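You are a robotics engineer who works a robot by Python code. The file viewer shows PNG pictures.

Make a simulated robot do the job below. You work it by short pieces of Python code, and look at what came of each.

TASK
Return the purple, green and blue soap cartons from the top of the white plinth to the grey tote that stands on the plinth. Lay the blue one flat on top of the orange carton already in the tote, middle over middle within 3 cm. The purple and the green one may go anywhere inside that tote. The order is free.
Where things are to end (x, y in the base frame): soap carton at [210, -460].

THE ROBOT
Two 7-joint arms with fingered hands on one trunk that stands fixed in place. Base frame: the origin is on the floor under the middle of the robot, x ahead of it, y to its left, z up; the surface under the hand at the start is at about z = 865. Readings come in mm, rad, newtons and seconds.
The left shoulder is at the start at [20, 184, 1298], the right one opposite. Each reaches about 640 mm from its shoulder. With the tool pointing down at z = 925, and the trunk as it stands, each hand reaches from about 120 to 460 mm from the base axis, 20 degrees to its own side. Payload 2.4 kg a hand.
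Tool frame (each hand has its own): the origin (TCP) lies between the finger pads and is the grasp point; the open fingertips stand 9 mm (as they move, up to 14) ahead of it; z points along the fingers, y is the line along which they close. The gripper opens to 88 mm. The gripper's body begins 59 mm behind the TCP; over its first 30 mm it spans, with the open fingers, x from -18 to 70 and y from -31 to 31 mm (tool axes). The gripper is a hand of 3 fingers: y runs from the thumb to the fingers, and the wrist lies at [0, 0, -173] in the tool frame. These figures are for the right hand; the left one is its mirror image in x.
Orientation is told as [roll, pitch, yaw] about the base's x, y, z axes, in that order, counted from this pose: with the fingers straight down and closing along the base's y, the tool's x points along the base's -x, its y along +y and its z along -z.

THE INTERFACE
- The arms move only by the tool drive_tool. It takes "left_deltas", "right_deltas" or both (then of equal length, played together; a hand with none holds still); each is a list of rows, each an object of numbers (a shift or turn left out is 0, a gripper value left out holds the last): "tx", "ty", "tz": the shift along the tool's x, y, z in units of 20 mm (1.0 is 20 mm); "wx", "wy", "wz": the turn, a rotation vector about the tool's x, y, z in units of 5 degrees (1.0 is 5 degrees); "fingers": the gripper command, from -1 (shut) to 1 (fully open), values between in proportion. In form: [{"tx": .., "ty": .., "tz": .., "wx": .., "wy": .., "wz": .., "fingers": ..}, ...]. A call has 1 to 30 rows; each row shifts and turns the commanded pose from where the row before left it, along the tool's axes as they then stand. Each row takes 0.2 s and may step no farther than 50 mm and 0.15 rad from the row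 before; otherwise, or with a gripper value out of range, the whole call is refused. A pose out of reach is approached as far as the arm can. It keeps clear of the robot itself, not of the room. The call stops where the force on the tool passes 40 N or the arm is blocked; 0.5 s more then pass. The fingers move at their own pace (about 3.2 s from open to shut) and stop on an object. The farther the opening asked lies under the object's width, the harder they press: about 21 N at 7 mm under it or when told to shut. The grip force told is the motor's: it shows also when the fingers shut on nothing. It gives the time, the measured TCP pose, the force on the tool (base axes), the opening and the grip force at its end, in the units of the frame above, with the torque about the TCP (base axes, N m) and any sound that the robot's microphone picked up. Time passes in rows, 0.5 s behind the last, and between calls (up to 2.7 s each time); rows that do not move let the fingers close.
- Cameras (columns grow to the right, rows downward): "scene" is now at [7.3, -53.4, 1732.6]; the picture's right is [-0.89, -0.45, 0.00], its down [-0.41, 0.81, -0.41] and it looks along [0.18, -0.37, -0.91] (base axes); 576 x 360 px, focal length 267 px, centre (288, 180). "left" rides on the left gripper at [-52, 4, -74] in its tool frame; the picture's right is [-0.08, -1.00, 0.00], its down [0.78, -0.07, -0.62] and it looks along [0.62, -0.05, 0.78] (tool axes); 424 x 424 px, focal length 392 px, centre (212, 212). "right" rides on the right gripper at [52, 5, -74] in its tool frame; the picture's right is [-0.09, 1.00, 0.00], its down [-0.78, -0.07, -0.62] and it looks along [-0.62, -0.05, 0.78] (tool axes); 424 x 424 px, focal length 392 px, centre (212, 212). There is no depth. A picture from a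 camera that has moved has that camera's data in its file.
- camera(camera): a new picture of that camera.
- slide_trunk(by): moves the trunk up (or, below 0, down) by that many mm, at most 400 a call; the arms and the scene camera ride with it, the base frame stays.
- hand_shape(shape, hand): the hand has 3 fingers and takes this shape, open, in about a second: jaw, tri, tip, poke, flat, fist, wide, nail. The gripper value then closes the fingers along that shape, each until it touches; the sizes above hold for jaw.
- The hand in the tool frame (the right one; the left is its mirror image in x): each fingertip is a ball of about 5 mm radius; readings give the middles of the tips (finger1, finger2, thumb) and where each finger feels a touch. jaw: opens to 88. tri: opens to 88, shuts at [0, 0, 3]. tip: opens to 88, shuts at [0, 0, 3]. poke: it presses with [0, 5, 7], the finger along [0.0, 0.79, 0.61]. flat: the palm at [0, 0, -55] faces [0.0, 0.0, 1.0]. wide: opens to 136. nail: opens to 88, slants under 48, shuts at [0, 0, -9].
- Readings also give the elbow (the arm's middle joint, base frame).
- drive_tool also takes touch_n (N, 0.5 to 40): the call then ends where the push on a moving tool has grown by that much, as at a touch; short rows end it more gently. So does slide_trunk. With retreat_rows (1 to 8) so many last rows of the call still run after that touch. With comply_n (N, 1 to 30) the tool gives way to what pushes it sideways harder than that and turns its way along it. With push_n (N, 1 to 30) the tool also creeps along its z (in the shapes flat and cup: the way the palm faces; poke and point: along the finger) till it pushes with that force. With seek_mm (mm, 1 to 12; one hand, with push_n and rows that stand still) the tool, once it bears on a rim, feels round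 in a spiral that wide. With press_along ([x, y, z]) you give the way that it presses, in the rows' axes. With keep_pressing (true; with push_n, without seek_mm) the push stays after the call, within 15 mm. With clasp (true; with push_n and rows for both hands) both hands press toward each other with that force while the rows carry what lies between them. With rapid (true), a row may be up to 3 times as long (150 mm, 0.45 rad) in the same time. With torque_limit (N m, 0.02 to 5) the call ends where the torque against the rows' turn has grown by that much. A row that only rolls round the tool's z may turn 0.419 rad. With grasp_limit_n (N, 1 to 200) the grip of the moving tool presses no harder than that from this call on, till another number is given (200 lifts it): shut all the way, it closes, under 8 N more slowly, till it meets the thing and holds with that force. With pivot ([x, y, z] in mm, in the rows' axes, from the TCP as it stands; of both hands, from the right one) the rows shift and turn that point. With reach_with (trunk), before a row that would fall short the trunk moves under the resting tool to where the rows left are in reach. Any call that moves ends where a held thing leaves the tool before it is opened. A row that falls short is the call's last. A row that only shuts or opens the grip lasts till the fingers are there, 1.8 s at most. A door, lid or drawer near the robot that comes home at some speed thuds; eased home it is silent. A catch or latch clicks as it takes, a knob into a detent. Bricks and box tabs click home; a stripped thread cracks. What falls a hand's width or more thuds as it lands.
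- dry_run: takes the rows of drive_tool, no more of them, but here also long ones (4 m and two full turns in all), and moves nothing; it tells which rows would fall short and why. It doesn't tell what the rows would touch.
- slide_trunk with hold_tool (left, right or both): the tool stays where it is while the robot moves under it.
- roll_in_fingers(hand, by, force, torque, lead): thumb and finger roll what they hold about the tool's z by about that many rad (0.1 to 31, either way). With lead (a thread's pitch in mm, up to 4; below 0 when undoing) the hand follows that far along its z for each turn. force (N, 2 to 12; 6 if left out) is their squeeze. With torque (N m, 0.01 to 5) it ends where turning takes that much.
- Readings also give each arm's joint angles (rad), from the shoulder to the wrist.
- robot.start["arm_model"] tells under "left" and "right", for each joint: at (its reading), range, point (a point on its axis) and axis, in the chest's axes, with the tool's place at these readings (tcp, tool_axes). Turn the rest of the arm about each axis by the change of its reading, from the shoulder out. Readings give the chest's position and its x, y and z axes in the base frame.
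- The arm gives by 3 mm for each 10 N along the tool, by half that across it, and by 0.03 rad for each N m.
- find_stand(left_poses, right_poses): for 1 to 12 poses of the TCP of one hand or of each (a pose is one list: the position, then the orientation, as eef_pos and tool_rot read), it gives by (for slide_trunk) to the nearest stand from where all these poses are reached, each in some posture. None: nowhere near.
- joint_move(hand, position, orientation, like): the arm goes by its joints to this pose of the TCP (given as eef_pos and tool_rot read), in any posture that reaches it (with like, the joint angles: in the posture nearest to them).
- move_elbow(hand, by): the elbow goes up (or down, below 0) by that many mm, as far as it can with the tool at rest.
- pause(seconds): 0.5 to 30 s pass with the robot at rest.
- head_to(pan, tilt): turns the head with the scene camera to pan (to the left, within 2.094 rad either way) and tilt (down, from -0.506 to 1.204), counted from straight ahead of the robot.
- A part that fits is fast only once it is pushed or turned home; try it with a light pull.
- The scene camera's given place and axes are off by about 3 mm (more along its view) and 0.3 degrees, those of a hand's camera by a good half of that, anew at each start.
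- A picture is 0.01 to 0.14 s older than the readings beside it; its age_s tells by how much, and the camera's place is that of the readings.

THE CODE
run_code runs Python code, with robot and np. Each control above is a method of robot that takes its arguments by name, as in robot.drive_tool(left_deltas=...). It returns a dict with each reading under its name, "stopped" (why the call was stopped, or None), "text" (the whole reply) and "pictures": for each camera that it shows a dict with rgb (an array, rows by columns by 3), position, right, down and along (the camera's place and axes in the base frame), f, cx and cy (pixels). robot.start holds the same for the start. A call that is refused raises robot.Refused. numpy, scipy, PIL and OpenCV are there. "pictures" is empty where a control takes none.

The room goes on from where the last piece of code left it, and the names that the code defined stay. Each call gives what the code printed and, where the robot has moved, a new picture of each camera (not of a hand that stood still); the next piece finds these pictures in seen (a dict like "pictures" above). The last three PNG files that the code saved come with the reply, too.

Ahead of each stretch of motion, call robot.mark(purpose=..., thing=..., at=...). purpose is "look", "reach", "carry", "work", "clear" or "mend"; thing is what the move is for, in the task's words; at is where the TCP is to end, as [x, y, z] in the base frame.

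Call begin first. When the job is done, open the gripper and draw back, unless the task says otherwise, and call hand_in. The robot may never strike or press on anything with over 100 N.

Request:
begin()

```text
The code runs in /workdir/runs/start0.
t: 0.0
left_eef_pos: [271.0, -53.1, 1411.1]
left_tool_rot: [-0.001, 0.0, -0.001]
left_ft_force: [0.1, 0.7, 0.0]
left_moment: [-0.01, 0.01, -0.01]
left_opening: 87.9
left_finger_force: 0.1
left_shape: jaw
left_fingertips: [[-8.2, 49.4, 3.6], [8.1, 49.2, 3.0], [0.2, -50.2, 2.9]]
left_joint angles: [2.45, -0.209, 1.504, 0.731, 2.377, 2.011, -0.471]
left_elbow: [167.1, 110.9, 1471.9]
right_eef_pos: [230.7, -305.9, 1380.8]
right_tool_rot: [-0.002, 0.002, 0.0]
right_ft_force: [0.2, 0.1, 1.0]
right_moment: [0.0, 0.0, -0.01]
right_opening: 88.0
right_finger_force: 0.1
right_shape: jaw
right_fingertips: [[8.3, 48.4, 4.1], [-7.9, 49.3, 3.4], [0.1, -49.8, 3.0]]
right_joint angles: [2.735, -0.38, -1.197, 1.641, -2.623, 1.684, 0.466]
right_elbow: [119.8, -115.3, 1507.9]
trunk travel left (down, up): [-512.0, 318.0]
chest position: [-0.1, 0.0, 1298.2]
chest axes: [[1.0, 0.0, -0.0002], [0.0, 1.0, 0.0001], [0.0002, -0.0001, 1.0]]
head pan, tilt: [-1.103, 1.148]
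at 0 s; pictures: scene, right, left
```

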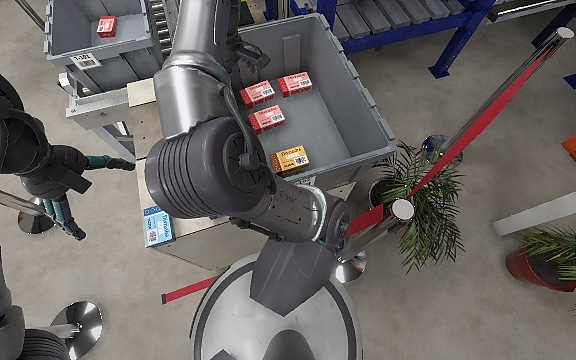

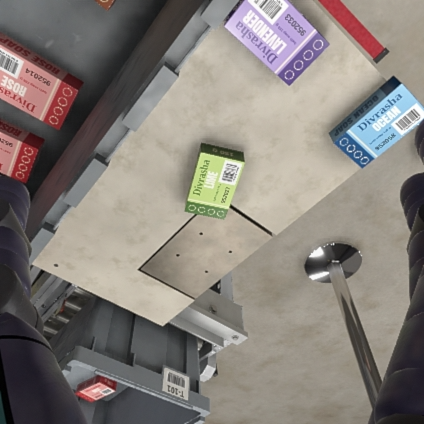

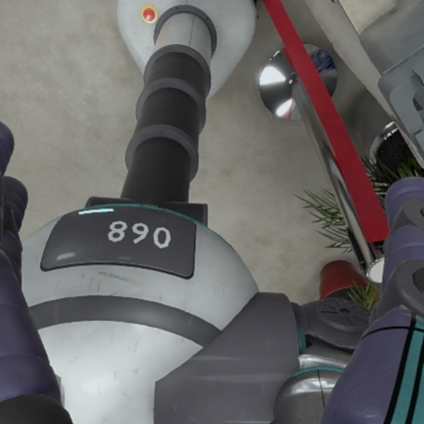

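```python
from PIL import Image
import json
S=robot.start
print(S.keys())
for k,p in S['pictures'].items():
    print(k,{a:(b if a!='rgb' else b.shape) for a,b in p.items()})
    im=Image.fromarray(p['rgb']); im.resize((im.width*3,im.height*3),Image.LANCZOS).save(f's_{k}.png')
print(json.dumps(S['arm_model'],default=str))
print(S['text'])
```

```text
dict_keys(['stopped', 'text', 't', 'left_eef_pos', 'left_tool_rot', 'left_ft_force', 'left_moment', 'left_opening', 'left_finger_force', 'left_shape', 'left_fingertips', 'left_joint angles', 'left_elbow', 'right_eef_pos', 'right_tool_rot', 'right_ft_force', 'right_moment', 'right_opening', 'right_finger_force', 'right_shape', 'right_fingertips', 'right_joint angles', 'right_elbow', 'trunk travel left (down, up)', 'chest position', 'chest axes', 'head pan, tilt', 'pictures', 'arm_model'])
scene {'position': array([   7.3,  -53.4, 1732.6]), 'right': array([-8.930e-01, -4.501e-01,  1.000e-04]), 'down': array([-0.4108,  0.8148, -0.4091]), 'along': array([ 0.1841, -0.3654, -0.9125]), 'f': 267.1, 'cx': 288.0, 'cy': 180.0, 'age_s': 0.076, 'rgb': (360, 576, 3)}
right {'position': array([ 177.8, -302.1, 1454.8]), 'right': array([ 8.720e-02,  9.962e-01, -3.000e-04]), 'down': array([ 0.7815, -0.0682,  0.6201]), 'along': array([ 0.6177, -0.0543, -0.7845]), 'f': 392.1, 'cx': 212.0, 'cy': 212.0, 'age_s': 0.089, 'rgb': (424, 424, 3)}
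left {'position': array([ 321.7,  -49.2, 1486.2]), 'right': array([ 0.0852, -0.9964,  0.0017]), 'down': array([-0.7815, -0.0658,  0.6205]), 'along': array([-0.6181, -0.0542, -0.7843]), 'f': 392.1, 'cx': 212.0, 'cy': 212.0, 'age_s': 0.077, 'rgb': (424, 424, 3)}
{"left": {"at": [2.45009, -0.20944, 1.50517, 0.73112, 2.37784, 2.00992, -0.47054], "range": [[-1.15192, 2.96706], [-0.40143, 2.56563], [-2.56563, 2.56563], [0.03491, 2.51327], [-2.86234, 2.86234], [-2.00713, 2.00713], [-3.00197, 3.00197]], "point": [[19.7, 123.3, 0.2], [19.7, 184.4, 0.2], [64.5, 169.5, 54.3], [166.8, 109.1, 175.2], [208.2, 67.6, 222.4], [269.7, -53.5, 286.5], [269.7, -53.6, 231.5]], "axis": [[0.0, -1.0, 0.0001], [-0.7704, 0.0001, 0.6375], [-0.6236, 0.2078, -0.7536], [0.7774, 0.064, -0.6257], [-0.4096, 0.8064, -0.4265], [0.8916, 0.4528, -0.0001], [-0.0005, 0.0013, 1.0]], "slides": [false, false, false, false, false, false, false], "tcp": [269.8, -53.7, 113.4], "tool_axes": [[-1.0, 0.0006, -0.0005], [0.0006, 1.0, -0.0013], [0.0005, -0.0013, -1.0]]}, "right": {"at": [2.73441, -0.38101, -1.1966, 1.64096, -2.62288, 1.68372, 0.46583], "range": [[-1.15192, 2.96706], [-0.40143, 2.56563], [-2.56563, 2.56563], [0.03491, 2.51327], [-2.86234, 2.86234], [-2.00713, 2.00713], [-3.00197, 3.00197]], "point": [[19.7, -123.1, 0.2], [19.7, -184.2, 0.2], [46.1, -157.5, 61.4], [120.0, -117.9, 208.7], [162.0, -172.5, 239.3], [228.9, -305.8, 256.3], [228.9, -305.9, 201.3]], "axis": [[0.0, -1.0, 0.0001], [0.9183, 0.0, -0.3958], [0.3674, 0.372, 0.8524], [0.8009, 0.3393, -0.4933], [0.4458, -0.888, 0.1131], [0.8937, 0.4486, -0.0009], [-0.0006, -0.0008, -1.0]], "slides": [false, false, false, false, false, false, false], "tcp": [228.8, -305.9, 83.2], "tool_axes": [[-1.0, 0.0006, 0.0006], [0.0006, 1.0, -0.0008], [-0.0006, -0.0008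, -1.0]]}}
t: 0.0
left_eef_pos: [271.0, -53.1, 1411.1]
left_tool_rot: [-0.001, 0.0, -0.001]
left_ft_force: [0.1, 0.7, 0.0]
left_moment: [-0.01, 0.01, -0.01]
left_opening: 87.9
left_finger_force: 0.1
left_shape: jaw
left_fingertips: [[-8.2, 49.4, 3.6], [8.1, 49.2, 3.0], [0.2, -50.2, 2.9]]
left_joint angles: [2.45, -0.209, 1.504, 0.731, 2.377, 2.011, -0.471]
left_elbow: [167.1, 110.9, 1471.9]
right_eef_pos: [230.7, -305.9, 1380.8]
right_tool_rot: [-0.002, 0.002, 0.0]
right_ft_force: [0.2, 0.1, 1.0]
right_moment: [0.0, 0.0, -0.01]
right_opening: 88.0
right_finger_force: 0.1
right_shape: jaw
right_fingertips: [[8.3, 48.4, 4.1], [-7.9, 49.3, 3.4], [0.1, -49.8, 3.0]]
right_joint angles: [2.735, -0.38, -1.197, 1.641, -2.623, 1.684, 0.466]
right_elbow: [119.8, -115.3, 1507.9]
trunk travel left (down, up): [-512.0, 318.0]
chest position: [-0.1, 0.0, 1298.2]
chest axes: [[1.0, 0.0, -0.0002], [0.0, 1.0, 0.0001], [0.0002, -0.0001, 1.0]]
head pan, tilt: [-1.103, 1.148]
at 0 s; pictures: s_scene.png, s_right.png, s_left.png
```

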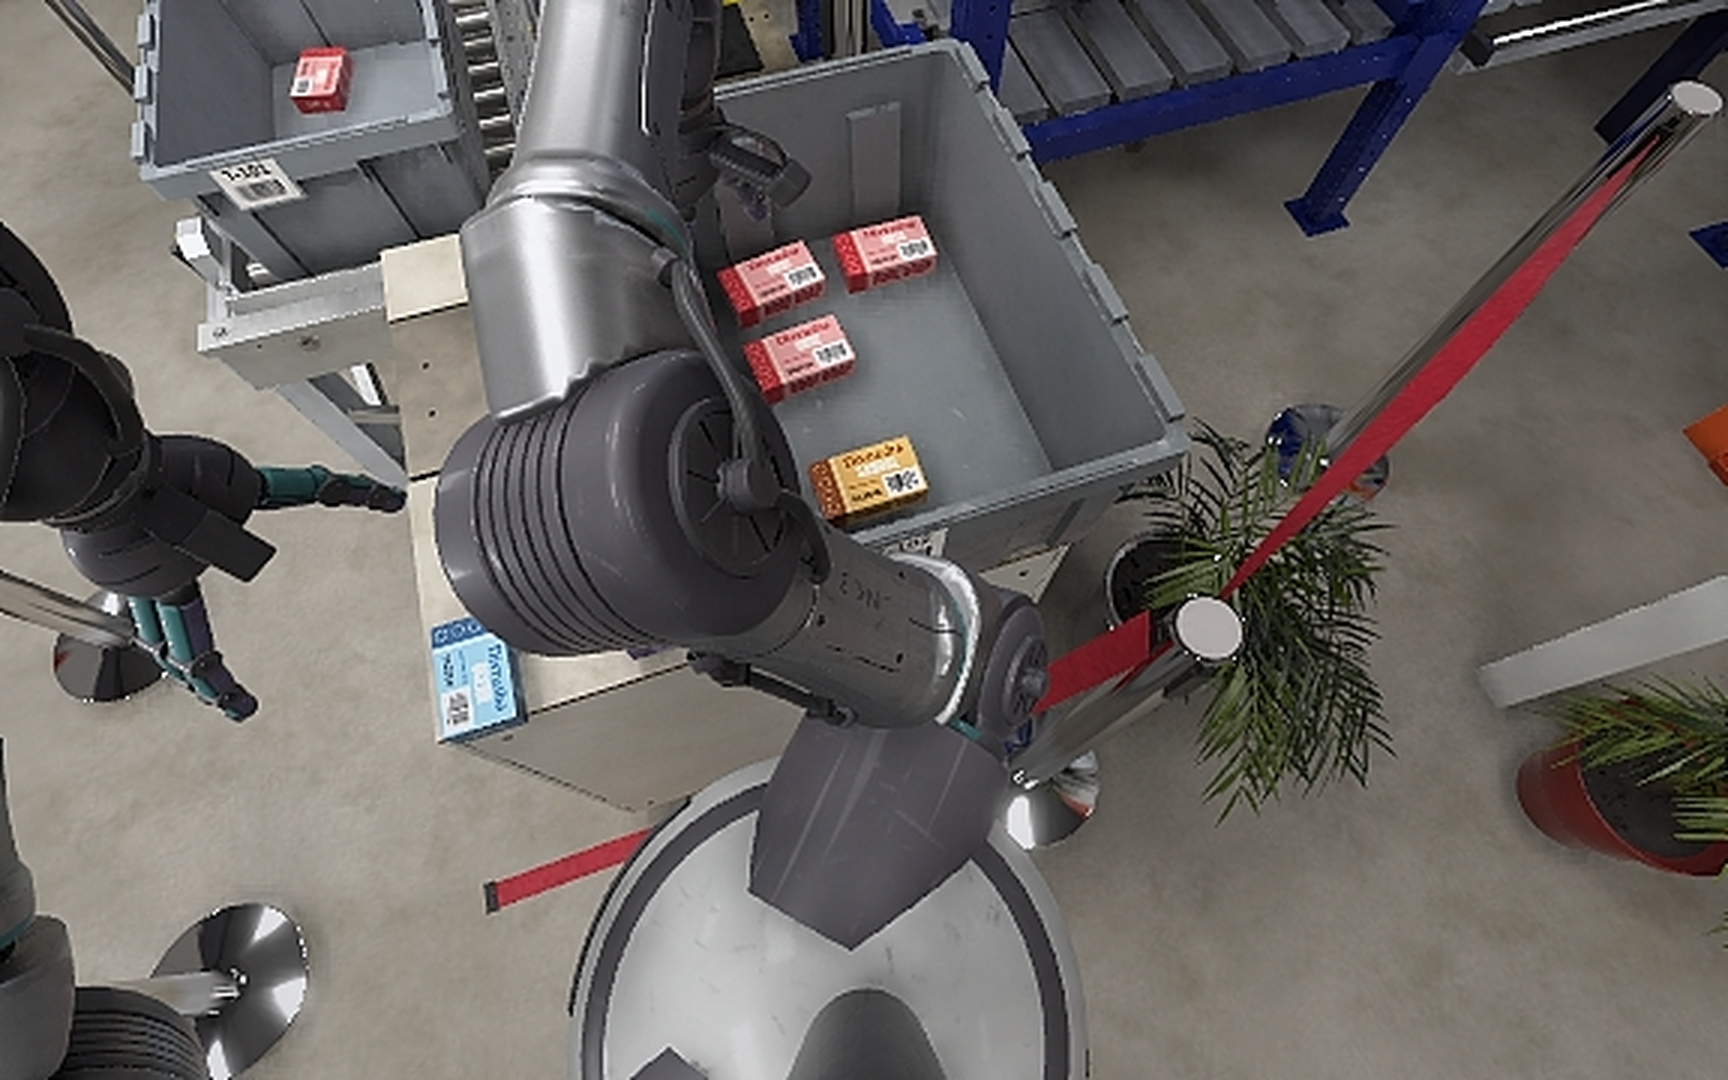

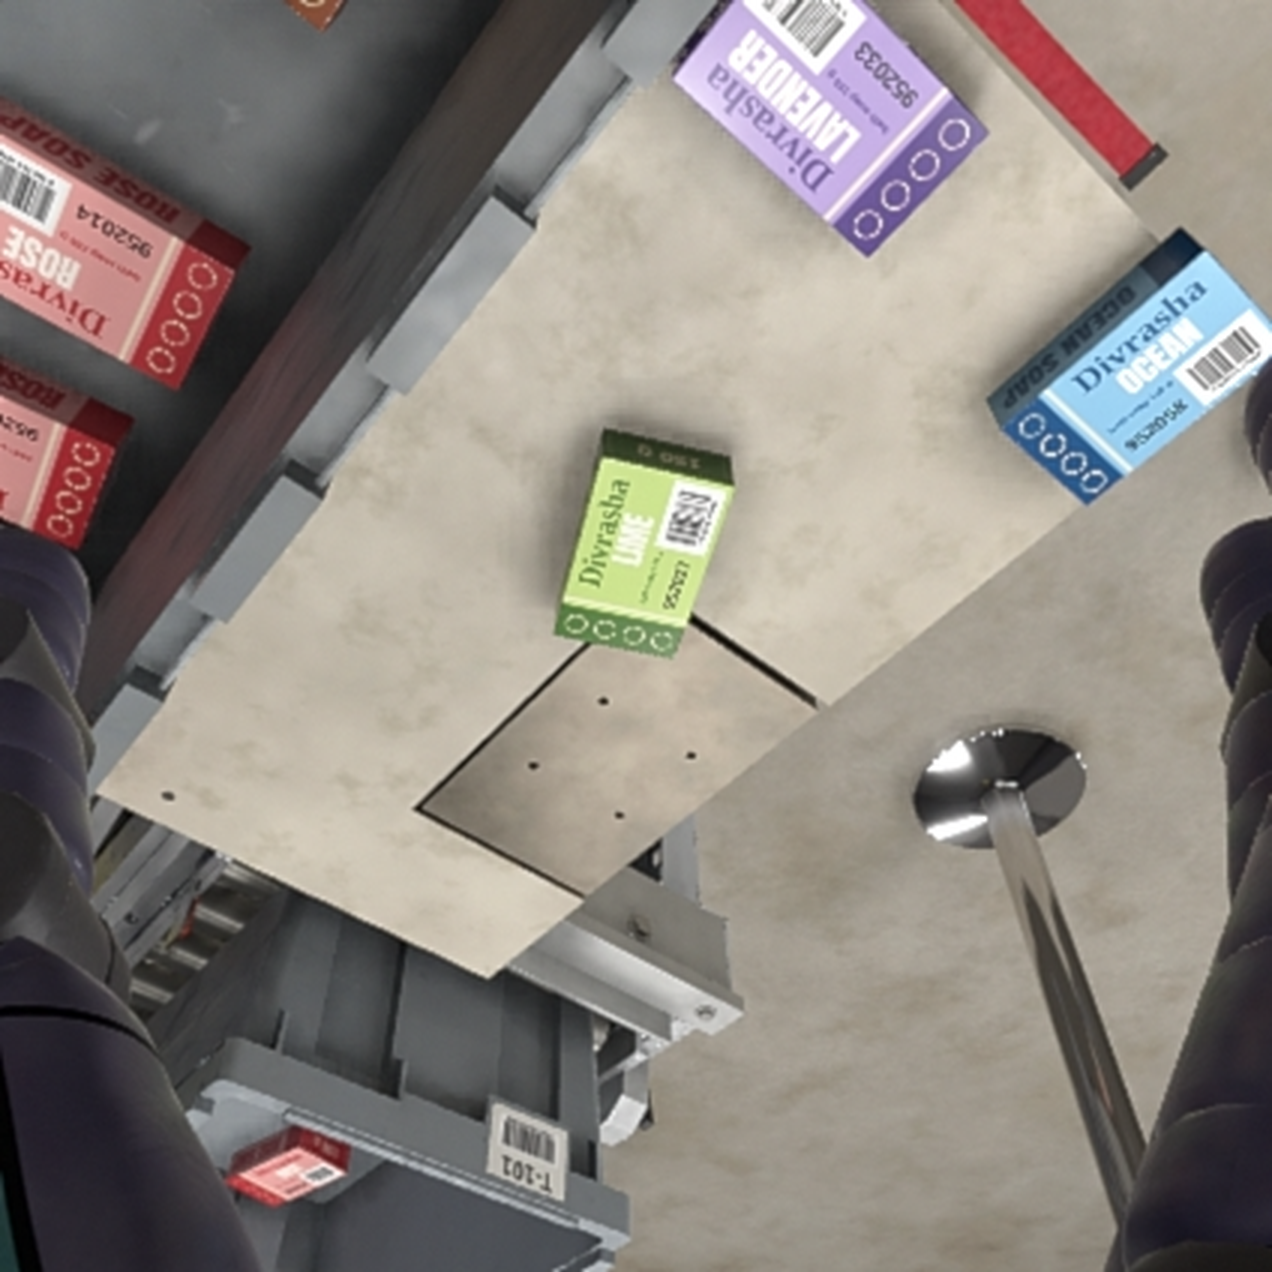

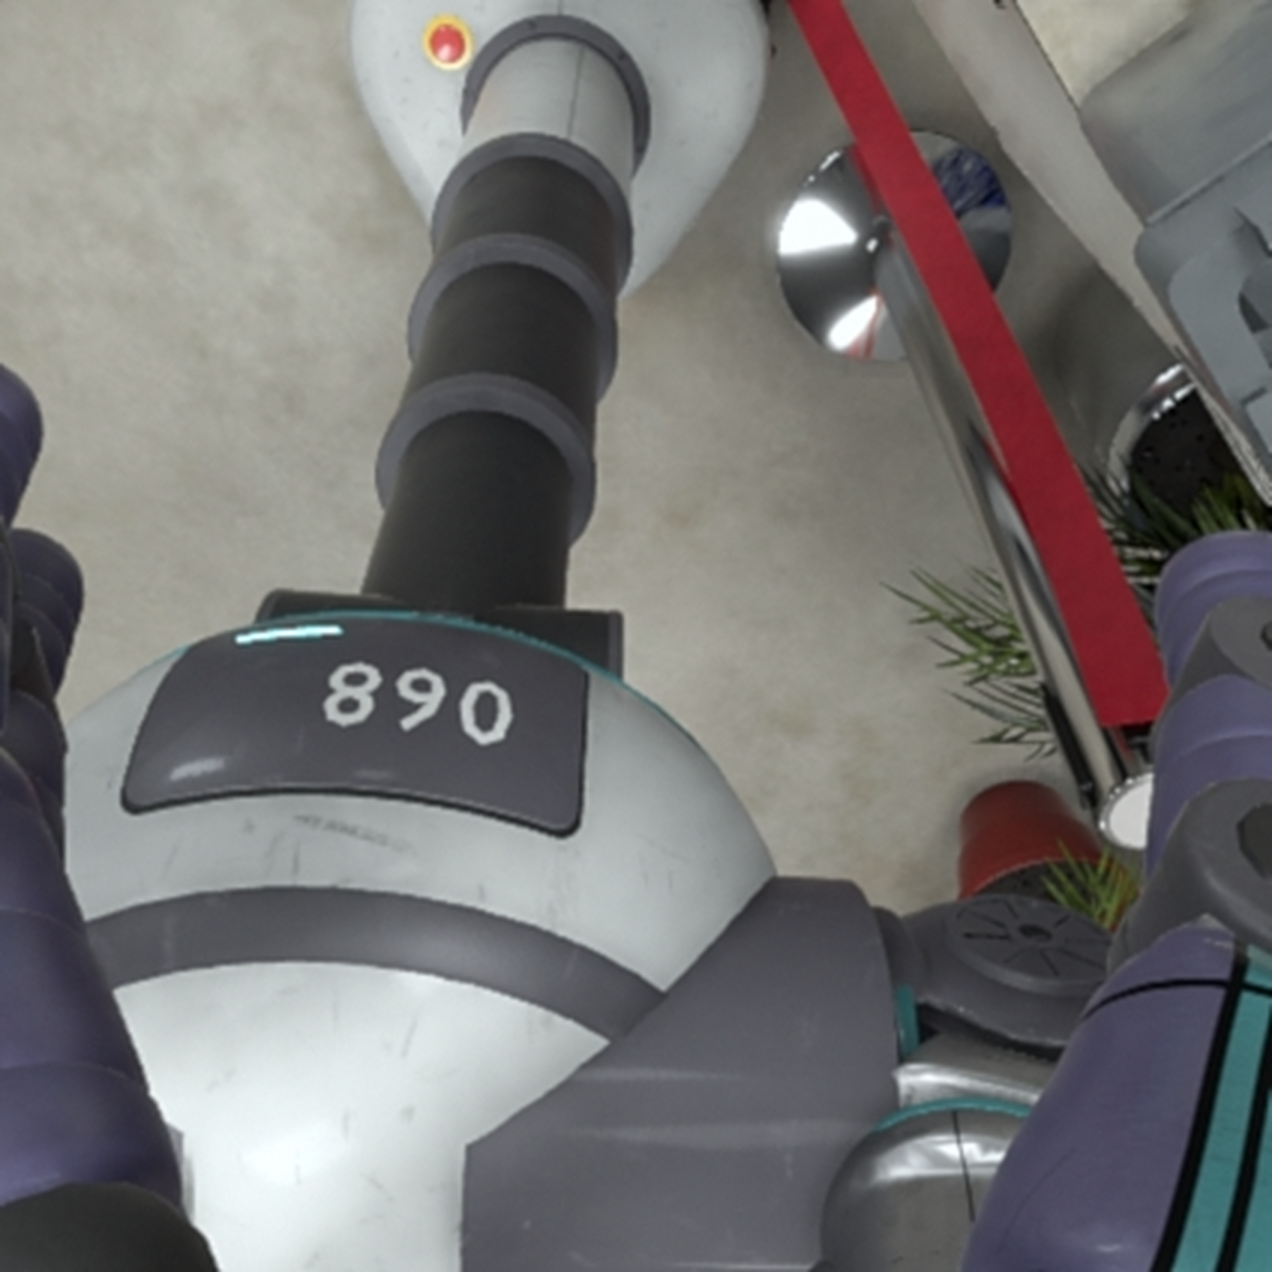

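```python
from PIL import ImageDraw
P0=S['pictures']
def ray(p,u,v):
    d=np.array(p['along'])+np.array(p['right'])*(u-p['cx'])/p['f']+np.array(p['down'])*(v-p['cy'])/p['f']
    return np.array(p['position'],float),d/np.linalg.norm(d)
def onz(p,u,v,z):
    o,d=ray(p,u,v); return o+d*(z-o[2])/d[2]
def proj(p,X):
    d=np.array(X,float)-p['position']; a=d@p['along']
    return np.array([p['cx']+p['f']*(d@p['right'])/a,p['cy']+p['f']*(d@p['down'])/a])
def tri(*obs):
    A=np.zeros((3,3));b=np.zeros(3);rs=[]
    for p,u,v in obs:
        o,d=ray(p,u,v);M=np.eye(3)-np.outer(d,d);A+=M;b+=M@o;rs.append((o,M))
    X=np.linalg.solve(A,b)
    return X.round(1),[round(float(np.linalg.norm(M@(X-o))),1) for o,M in rs]
def crop(p,box,s,name,pts=None):
    im=Image.fromarray(p['rgb']).crop(box); im=im.resize((im.width*s,im.height*s),Image.BICUBIC)
    if pts is not None:
        d=ImageDraw.Draw(im)
        for X in pts:
            u,v=proj(p,X);u=(u-box[0])*s;v=(v-box[1])*s
            d.ellipse([u-3,v-3,u+3,v+3],outline=(255,0,0))
    im.save(name)
np.set_printoptions(precision=1,suppress=True)
crop(P0['scene'],(130,170,230,260),12,'a.png')
crop(P0['scene'],(230,0,410,200),7,'b.png')
r=P0['right'];s=P0['scene']
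print('plinth corner',tri((r,490/3,977/3),(s,381/3,251/3)))
print('plate',tri((r,585/3,897/3),(s,388/3,321/3)),tri((r,818/3,706/3),(s,410/3,479/3)))
for n,pp in dict(blue=[(1208,250),(1000,428),(1087,503)],green=[(603,456),(733,484),(673,657),(555,634)],purple=[(675,77),(867,256),(988,131)]).items():
    for z in (895,900,905):
        q=np.array([onz(r,u/3,v/3,z) for u,v in pp]);print(n,z,q.tolist().__repr__()[:0],q.round(0).tolist(),np.linalg.norm(np.diff(q,axis=0),axis=1))
print('bottom blue',onz(r,1180/3,228/3,865),onz(r,987/3,402/3,865))
print('bottom green',onz(r,603/3,430/3,865),onz(r,730/3,457/3,865))
```

```text
plinth corner (array([1007.9, -499.2,  852.9]), [0.4, 0.4])
plate (array([ 926.3, -409.6,  841.2]), [1.2, 1.2]) (array([ 725.8, -225.1,  852.4]), [1.5, 1.5])
blue 895  [[406.0, -46.0, 895.0], [495.0, -136.0, 895.0], [546.0, -82.0, 895.0]] [126.  74.]
blue 900  [[404.0, -48.0, 900.0], [492.0, -137.0, 900.0], [543.0, -84.0, 900.0]] [124.9  73.3]
blue 905  [[402.0, -50.0, 905.0], [489.0, -139.0, 905.0], [540.0, -86.0, 905.0]] [123.8  72.7]
green 895  [[493.0, -348.0, 895.0], [517.0, -278.0, 895.0], [637.0, -320.0, 895.0], [613.0, -390.0, 895.0]] [ 73.4 126.9  74.1]
green 900  [[491.0, -347.0, 900.0], [514.0, -279.0, 900.0], [633.0, -319.0, 900.0], [609.0, -389.0, 900.0]] [ 72.7 125.7  73.4]
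green 905  [[488.0, -347.0, 905.0], [511.0, -279.0, 905.0], [629.0, -319.0, 905.0], [605.0, -388.0, 905.0]] [ 72.1 124.6  72.7]
purple 895  [[307.0, -296.0, 895.0], [395.0, -209.0, 895.0], [342.0, -157.0, 895.0]] [123.8  74.8]
purple 900  [[306.0, -296.0, 900.0], [393.0, -210.0, 900.0], [341.0, -158.0, 900.0]] [122.7  74.1]
purple 905  [[305.0, -296.0, 905.0], [391.0, -211.0, 905.0], [339.0, -159.0, 905.0]] [121.6  73.4]
bottom blue [406.1 -48.4 865. ] [ 495.  -135.5  865. ]
bottom green [ 493.7 -348.5  865. ] [ 517.2 -278.2  865. ]
at 0 s; pictures: a.png, b.png
```

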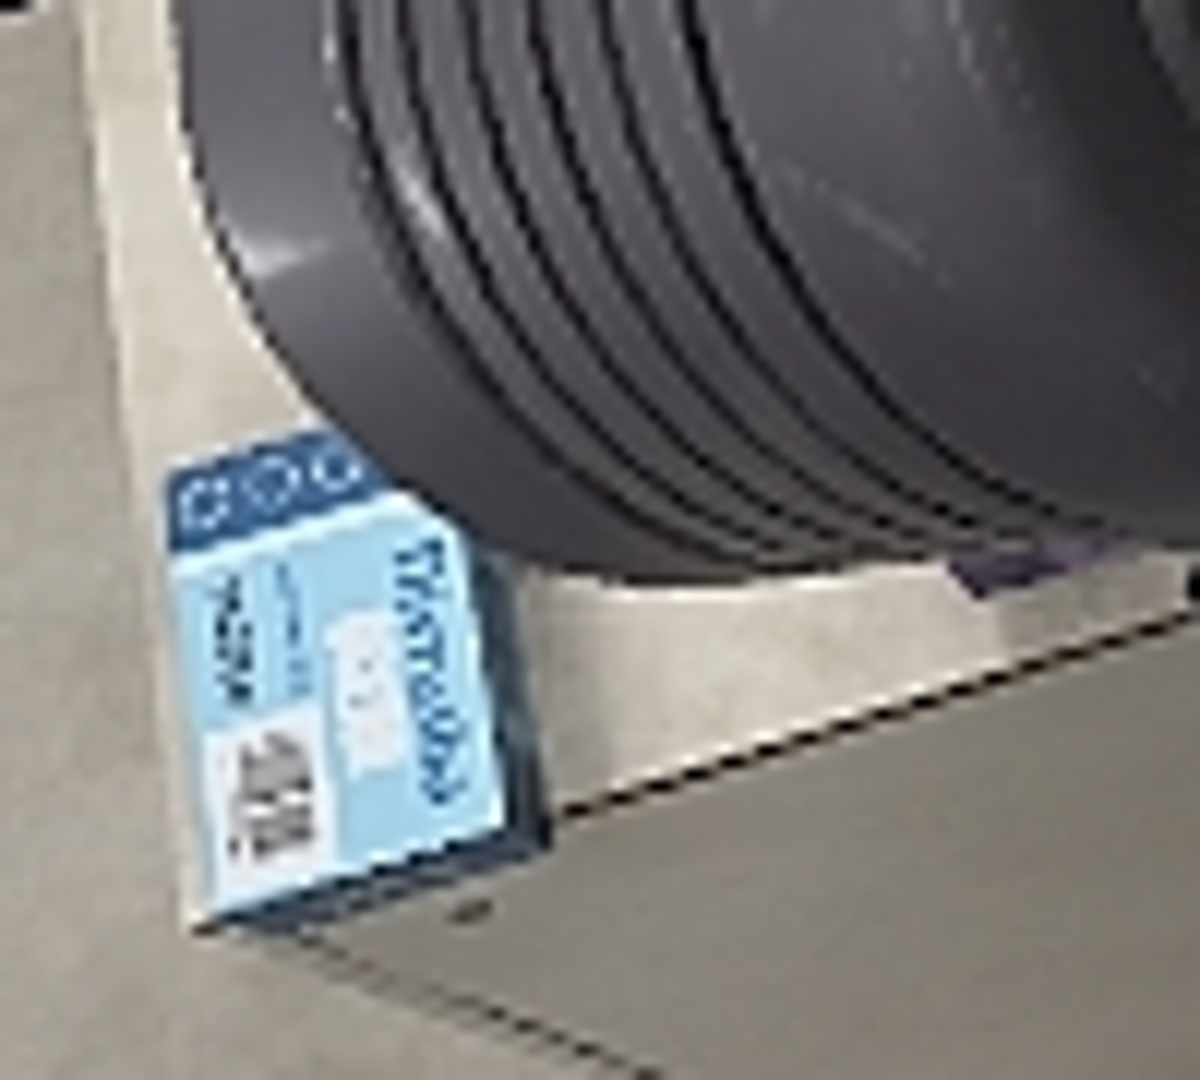

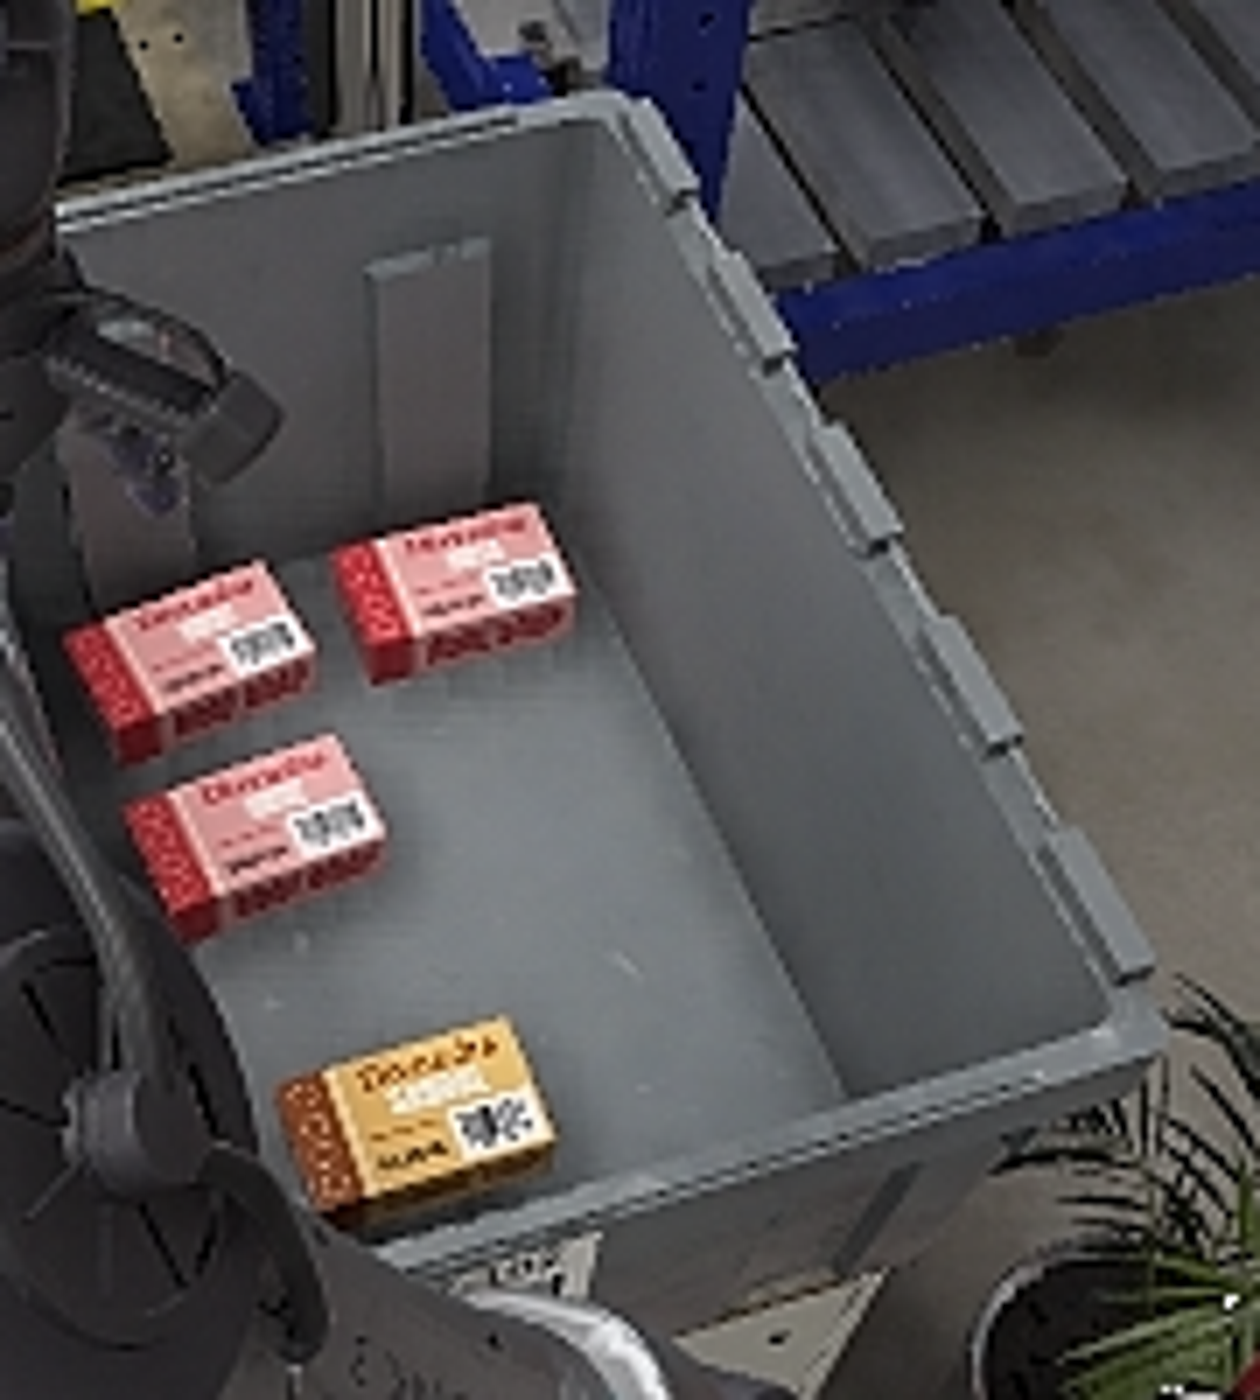

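```python
A=lambda u,v:(s,130+u/12,170+v/12)
B=lambda u,v:(s,230+u/7,v/7)
R_=lambda u,v:(r,u/3,v/3)
print('blue top',tri(A(166,470),R_(1087,503)),tri(A(506,822),R_(1208,250)),'bottom',tri(A(552,850),R_(1180,228)))
print('blue 4th',onz(*A(213,912),897))
print('red',tri(B(120,803),R_(178,389)),tri(B(175,910),R_(236,272)),'bot',tri(B(190,946),R_(251,246)))
print('red2',tri(B(115,735),R_(121,441)),'bot',tri(B(127,768),R_(134,417)))
print('orange',tri(B(277,1085),R_(325,30)))
for z in (895,900,905):
    q=np.array([onz(*B(*c),z) for c in [(277,1085),(508,1015),(556,1135),(322,1210)]]);print(q.tolist().__len__(),q.round(0).tolist(),q.mean(0))
for z in (1100,1150,1180,1200):
    print(z,[onz(*B(*c),z).round(0).tolist() for c in [(620,88),(1165,1030),(380,1250),(55,205)]],[onz(*R_(*c),z).round(0).tolist() for c in [(492,195),(370,365),(285,475),(192,600)]])
print('floor',[onz(*B(*c),868).round(0).tolist() for c in [(845,1095),(585,590),(320,552)]])
print('floor r',[onz(*R_(*c),868).round(0).tolist() for c in [(510,0),(280,340)]])
crop(r,(0,0,260,280),5,'a.png')
crop(r,(212,0,424,212),6,'b.png')
```

```text
blue top (array([547.8, -82.6, 896.3]), [1.9, 1.9]) (array([406.6, -46.7, 898.2]), [1.4, 1.4]) bottom (array([409.3, -45.9, 860.2]), [1.3, 1.3])
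blue 4th [461.9   6.2 897. ]
red (array([ 431.5, -557. ,  908.2]), [2.9, 2.9]) (array([ 373. , -510.3,  907.2]), [1.1, 1.1]) bot (array([ 372.7, -514.2,  868.6]), [0.6, 0.6])
red2 (array([ 463.6, -602.8,  897.1]), [2.8, 2.8]) bot (array([ 470.2, -613.6,  853.5]), [1.7, 1.7])
orange (array([ 273.9, -441. ,  909.1]), [1.4, 1.4])
4 [[280.0, -447.0, 895.0], [192.0, -538.0, 895.0], [140.0, -485.0, 895.0], [226.0, -394.0, 895.0]] [ 209.2 -466.   895. ]
4 [[278.0, -444.0, 900.0], [191.0, -535.0, 900.0], [139.0, -482.0, 900.0], [225.0, -392.0, 900.0]] [ 208.  -463.5  900. ]
4 [[276.0, -442.0, 905.0], [190.0, -532.0, 905.0], [138.0, -480.0, 905.0], [223.0, -390.0, 905.0]] [ 206.8 -461.   905. ]
1100 [[335.0, -948.0, 1100.0], [-87.0, -529.0, 1100.0], [145.0, -306.0, 1100.0], [549.0, -741.0, 1100.0]] [[287.0, -355.0, 1100.0], [338.0, -403.0, 1100.0], [376.0, -442.0, 1100.0], [426.0, -491.0, 1100.0]]
1150 [[309.0, -877.0, 1150.0], [-79.0, -492.0, 1150.0], [134.0, -286.0, 1150.0], [506.0, -686.0, 1150.0]] [[272.0, -347.0, 1150.0], [315.0, -389.0, 1150.0], [348.0, -422.0, 1150.0], [391.0, -465.0, 1150.0]]
1180 [[293.0, -835.0, 1180.0], [-75.0, -469.0, 1180.0], [128.0, -274.0, 1180.0], [480.0, -654.0, 1180.0]] [[263.0, -343.0, 1180.0], [302.0, -380.0, 1180.0], [331.0, -410.0, 1180.0], [370.0, -449.0, 1180.0]]
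1200 [[283.0, -807.0, 1200.0], [-72.0, -454.0, 1200.0], [124.0, -266.0, 1200.0], [463.0, -632.0, 1200.0]] [[256.0, -340.0, 1200.0], [293.0, -375.0, 1200.0], [320.0, -402.0, 1200.0], [356.0, -438.0, 1200.0]]
floor [[18.0, -589.0, 868.0], [285.0, -844.0, 868.0], [442.0, -799.0, 868.0]]
floor r [[275.0, -367.0, 868.0], [424.0, -513.0, 868.0]]
at 0 s; pictures: a.png, b.png
```

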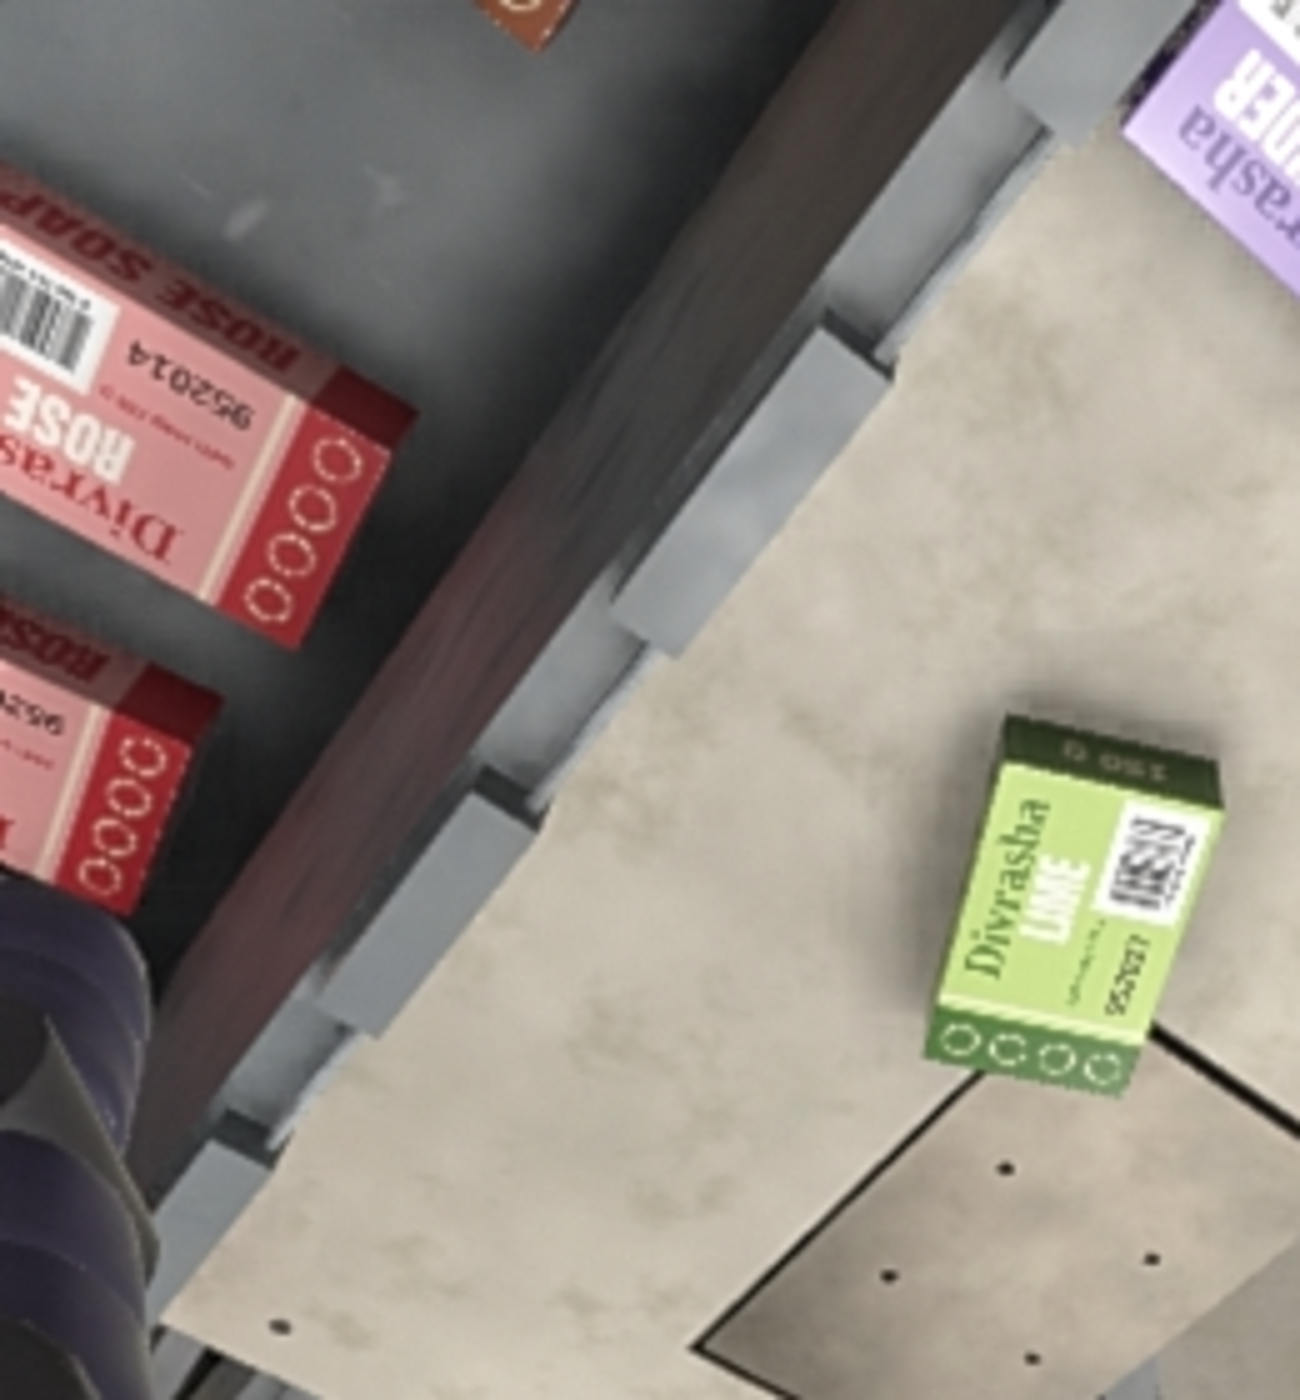

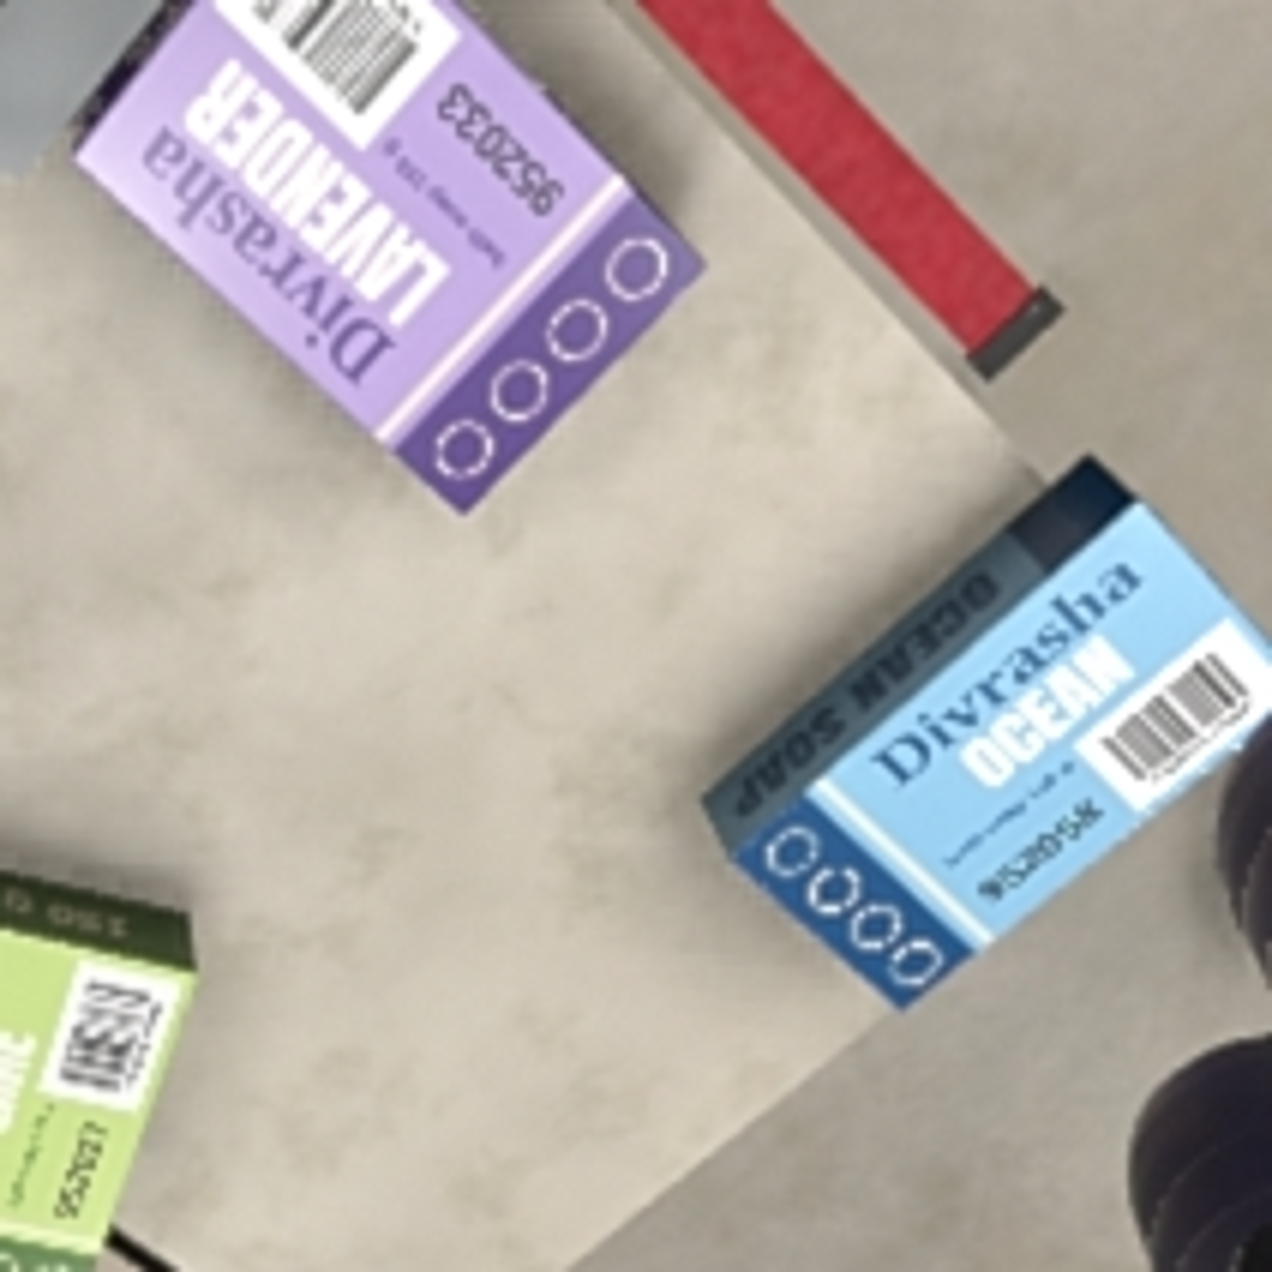

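```python
l=P0['left']
eu=np.array([1,-1,0])/2**.5; ev=np.array([1,1,0])/2**.5; ez=np.array([0,0,1.])
def W(u,v,z): return eu*u+ev*v+ez*z
def UV(X): X=np.array(X); return np.array([X@eu,X@ev,X[2]])
def overlay(p,box,sc,name,segs):
    im=Image.fromarray(p['rgb']).crop(box); im=im.resize((im.width*sc,im.height*sc),Image.BICUBIC); d=ImageDraw.Draw(im)
    for a,b in segs:
        pts=[a+(b-a)*t for t in np.linspace(0,1,30)]
        pts=[tuple((proj(p,X)-box[:2])*sc) for X in pts if (X-p['position'])@p['along']>20]
        if len(pts)>1:d.line(pts,fill=(255,255,0),width=1)
    im.save(name)
def rect(u0,u1,v0,v1,z):
    c=[W(u0,v0,z),W(u1,v0,z),W(u1,v1,z),W(u0,v1,z)];return [(c[i],c[(i+1)%4]) for i in range(4)]
segs=rect(315,912,-435,-33,1100)
overlay(l,(280,0,424,200),7,'a.png',segs)
overlay(s,(0,0,576,360),3,'b.png',segs)
overlay(r,(0,0,424,424),3,'c.png',segs)
print('belt end',tri(R_(1165,152),(s,490/3,912/3)),tri(R_(1130,190),(s,487/3,882/3)),tri(R_(1130,190),(s,490/3,912/3)),tri(R_(1165,152),(s,487/3,882/3)))
print('post top',tri((l,1140/3,815/3),(s,1208/3,627/3)))
```

```text
belt end (array([661.1, 302.8, -33.6]), [3.2, 3.2]) (array([691.7, 256.6,  -5.3]), [1.2, 1.2]) (array([ 768.8,  354.7, -272.4]), [14.6, 14.6]) (array([599.8, 216.5, 192.1]), [14.7, 14.7])
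post top (array([-183. , -410.5,  990.5]), [7.0, 7.0])
at 0 s; pictures: a.png, b.png, c.png
```

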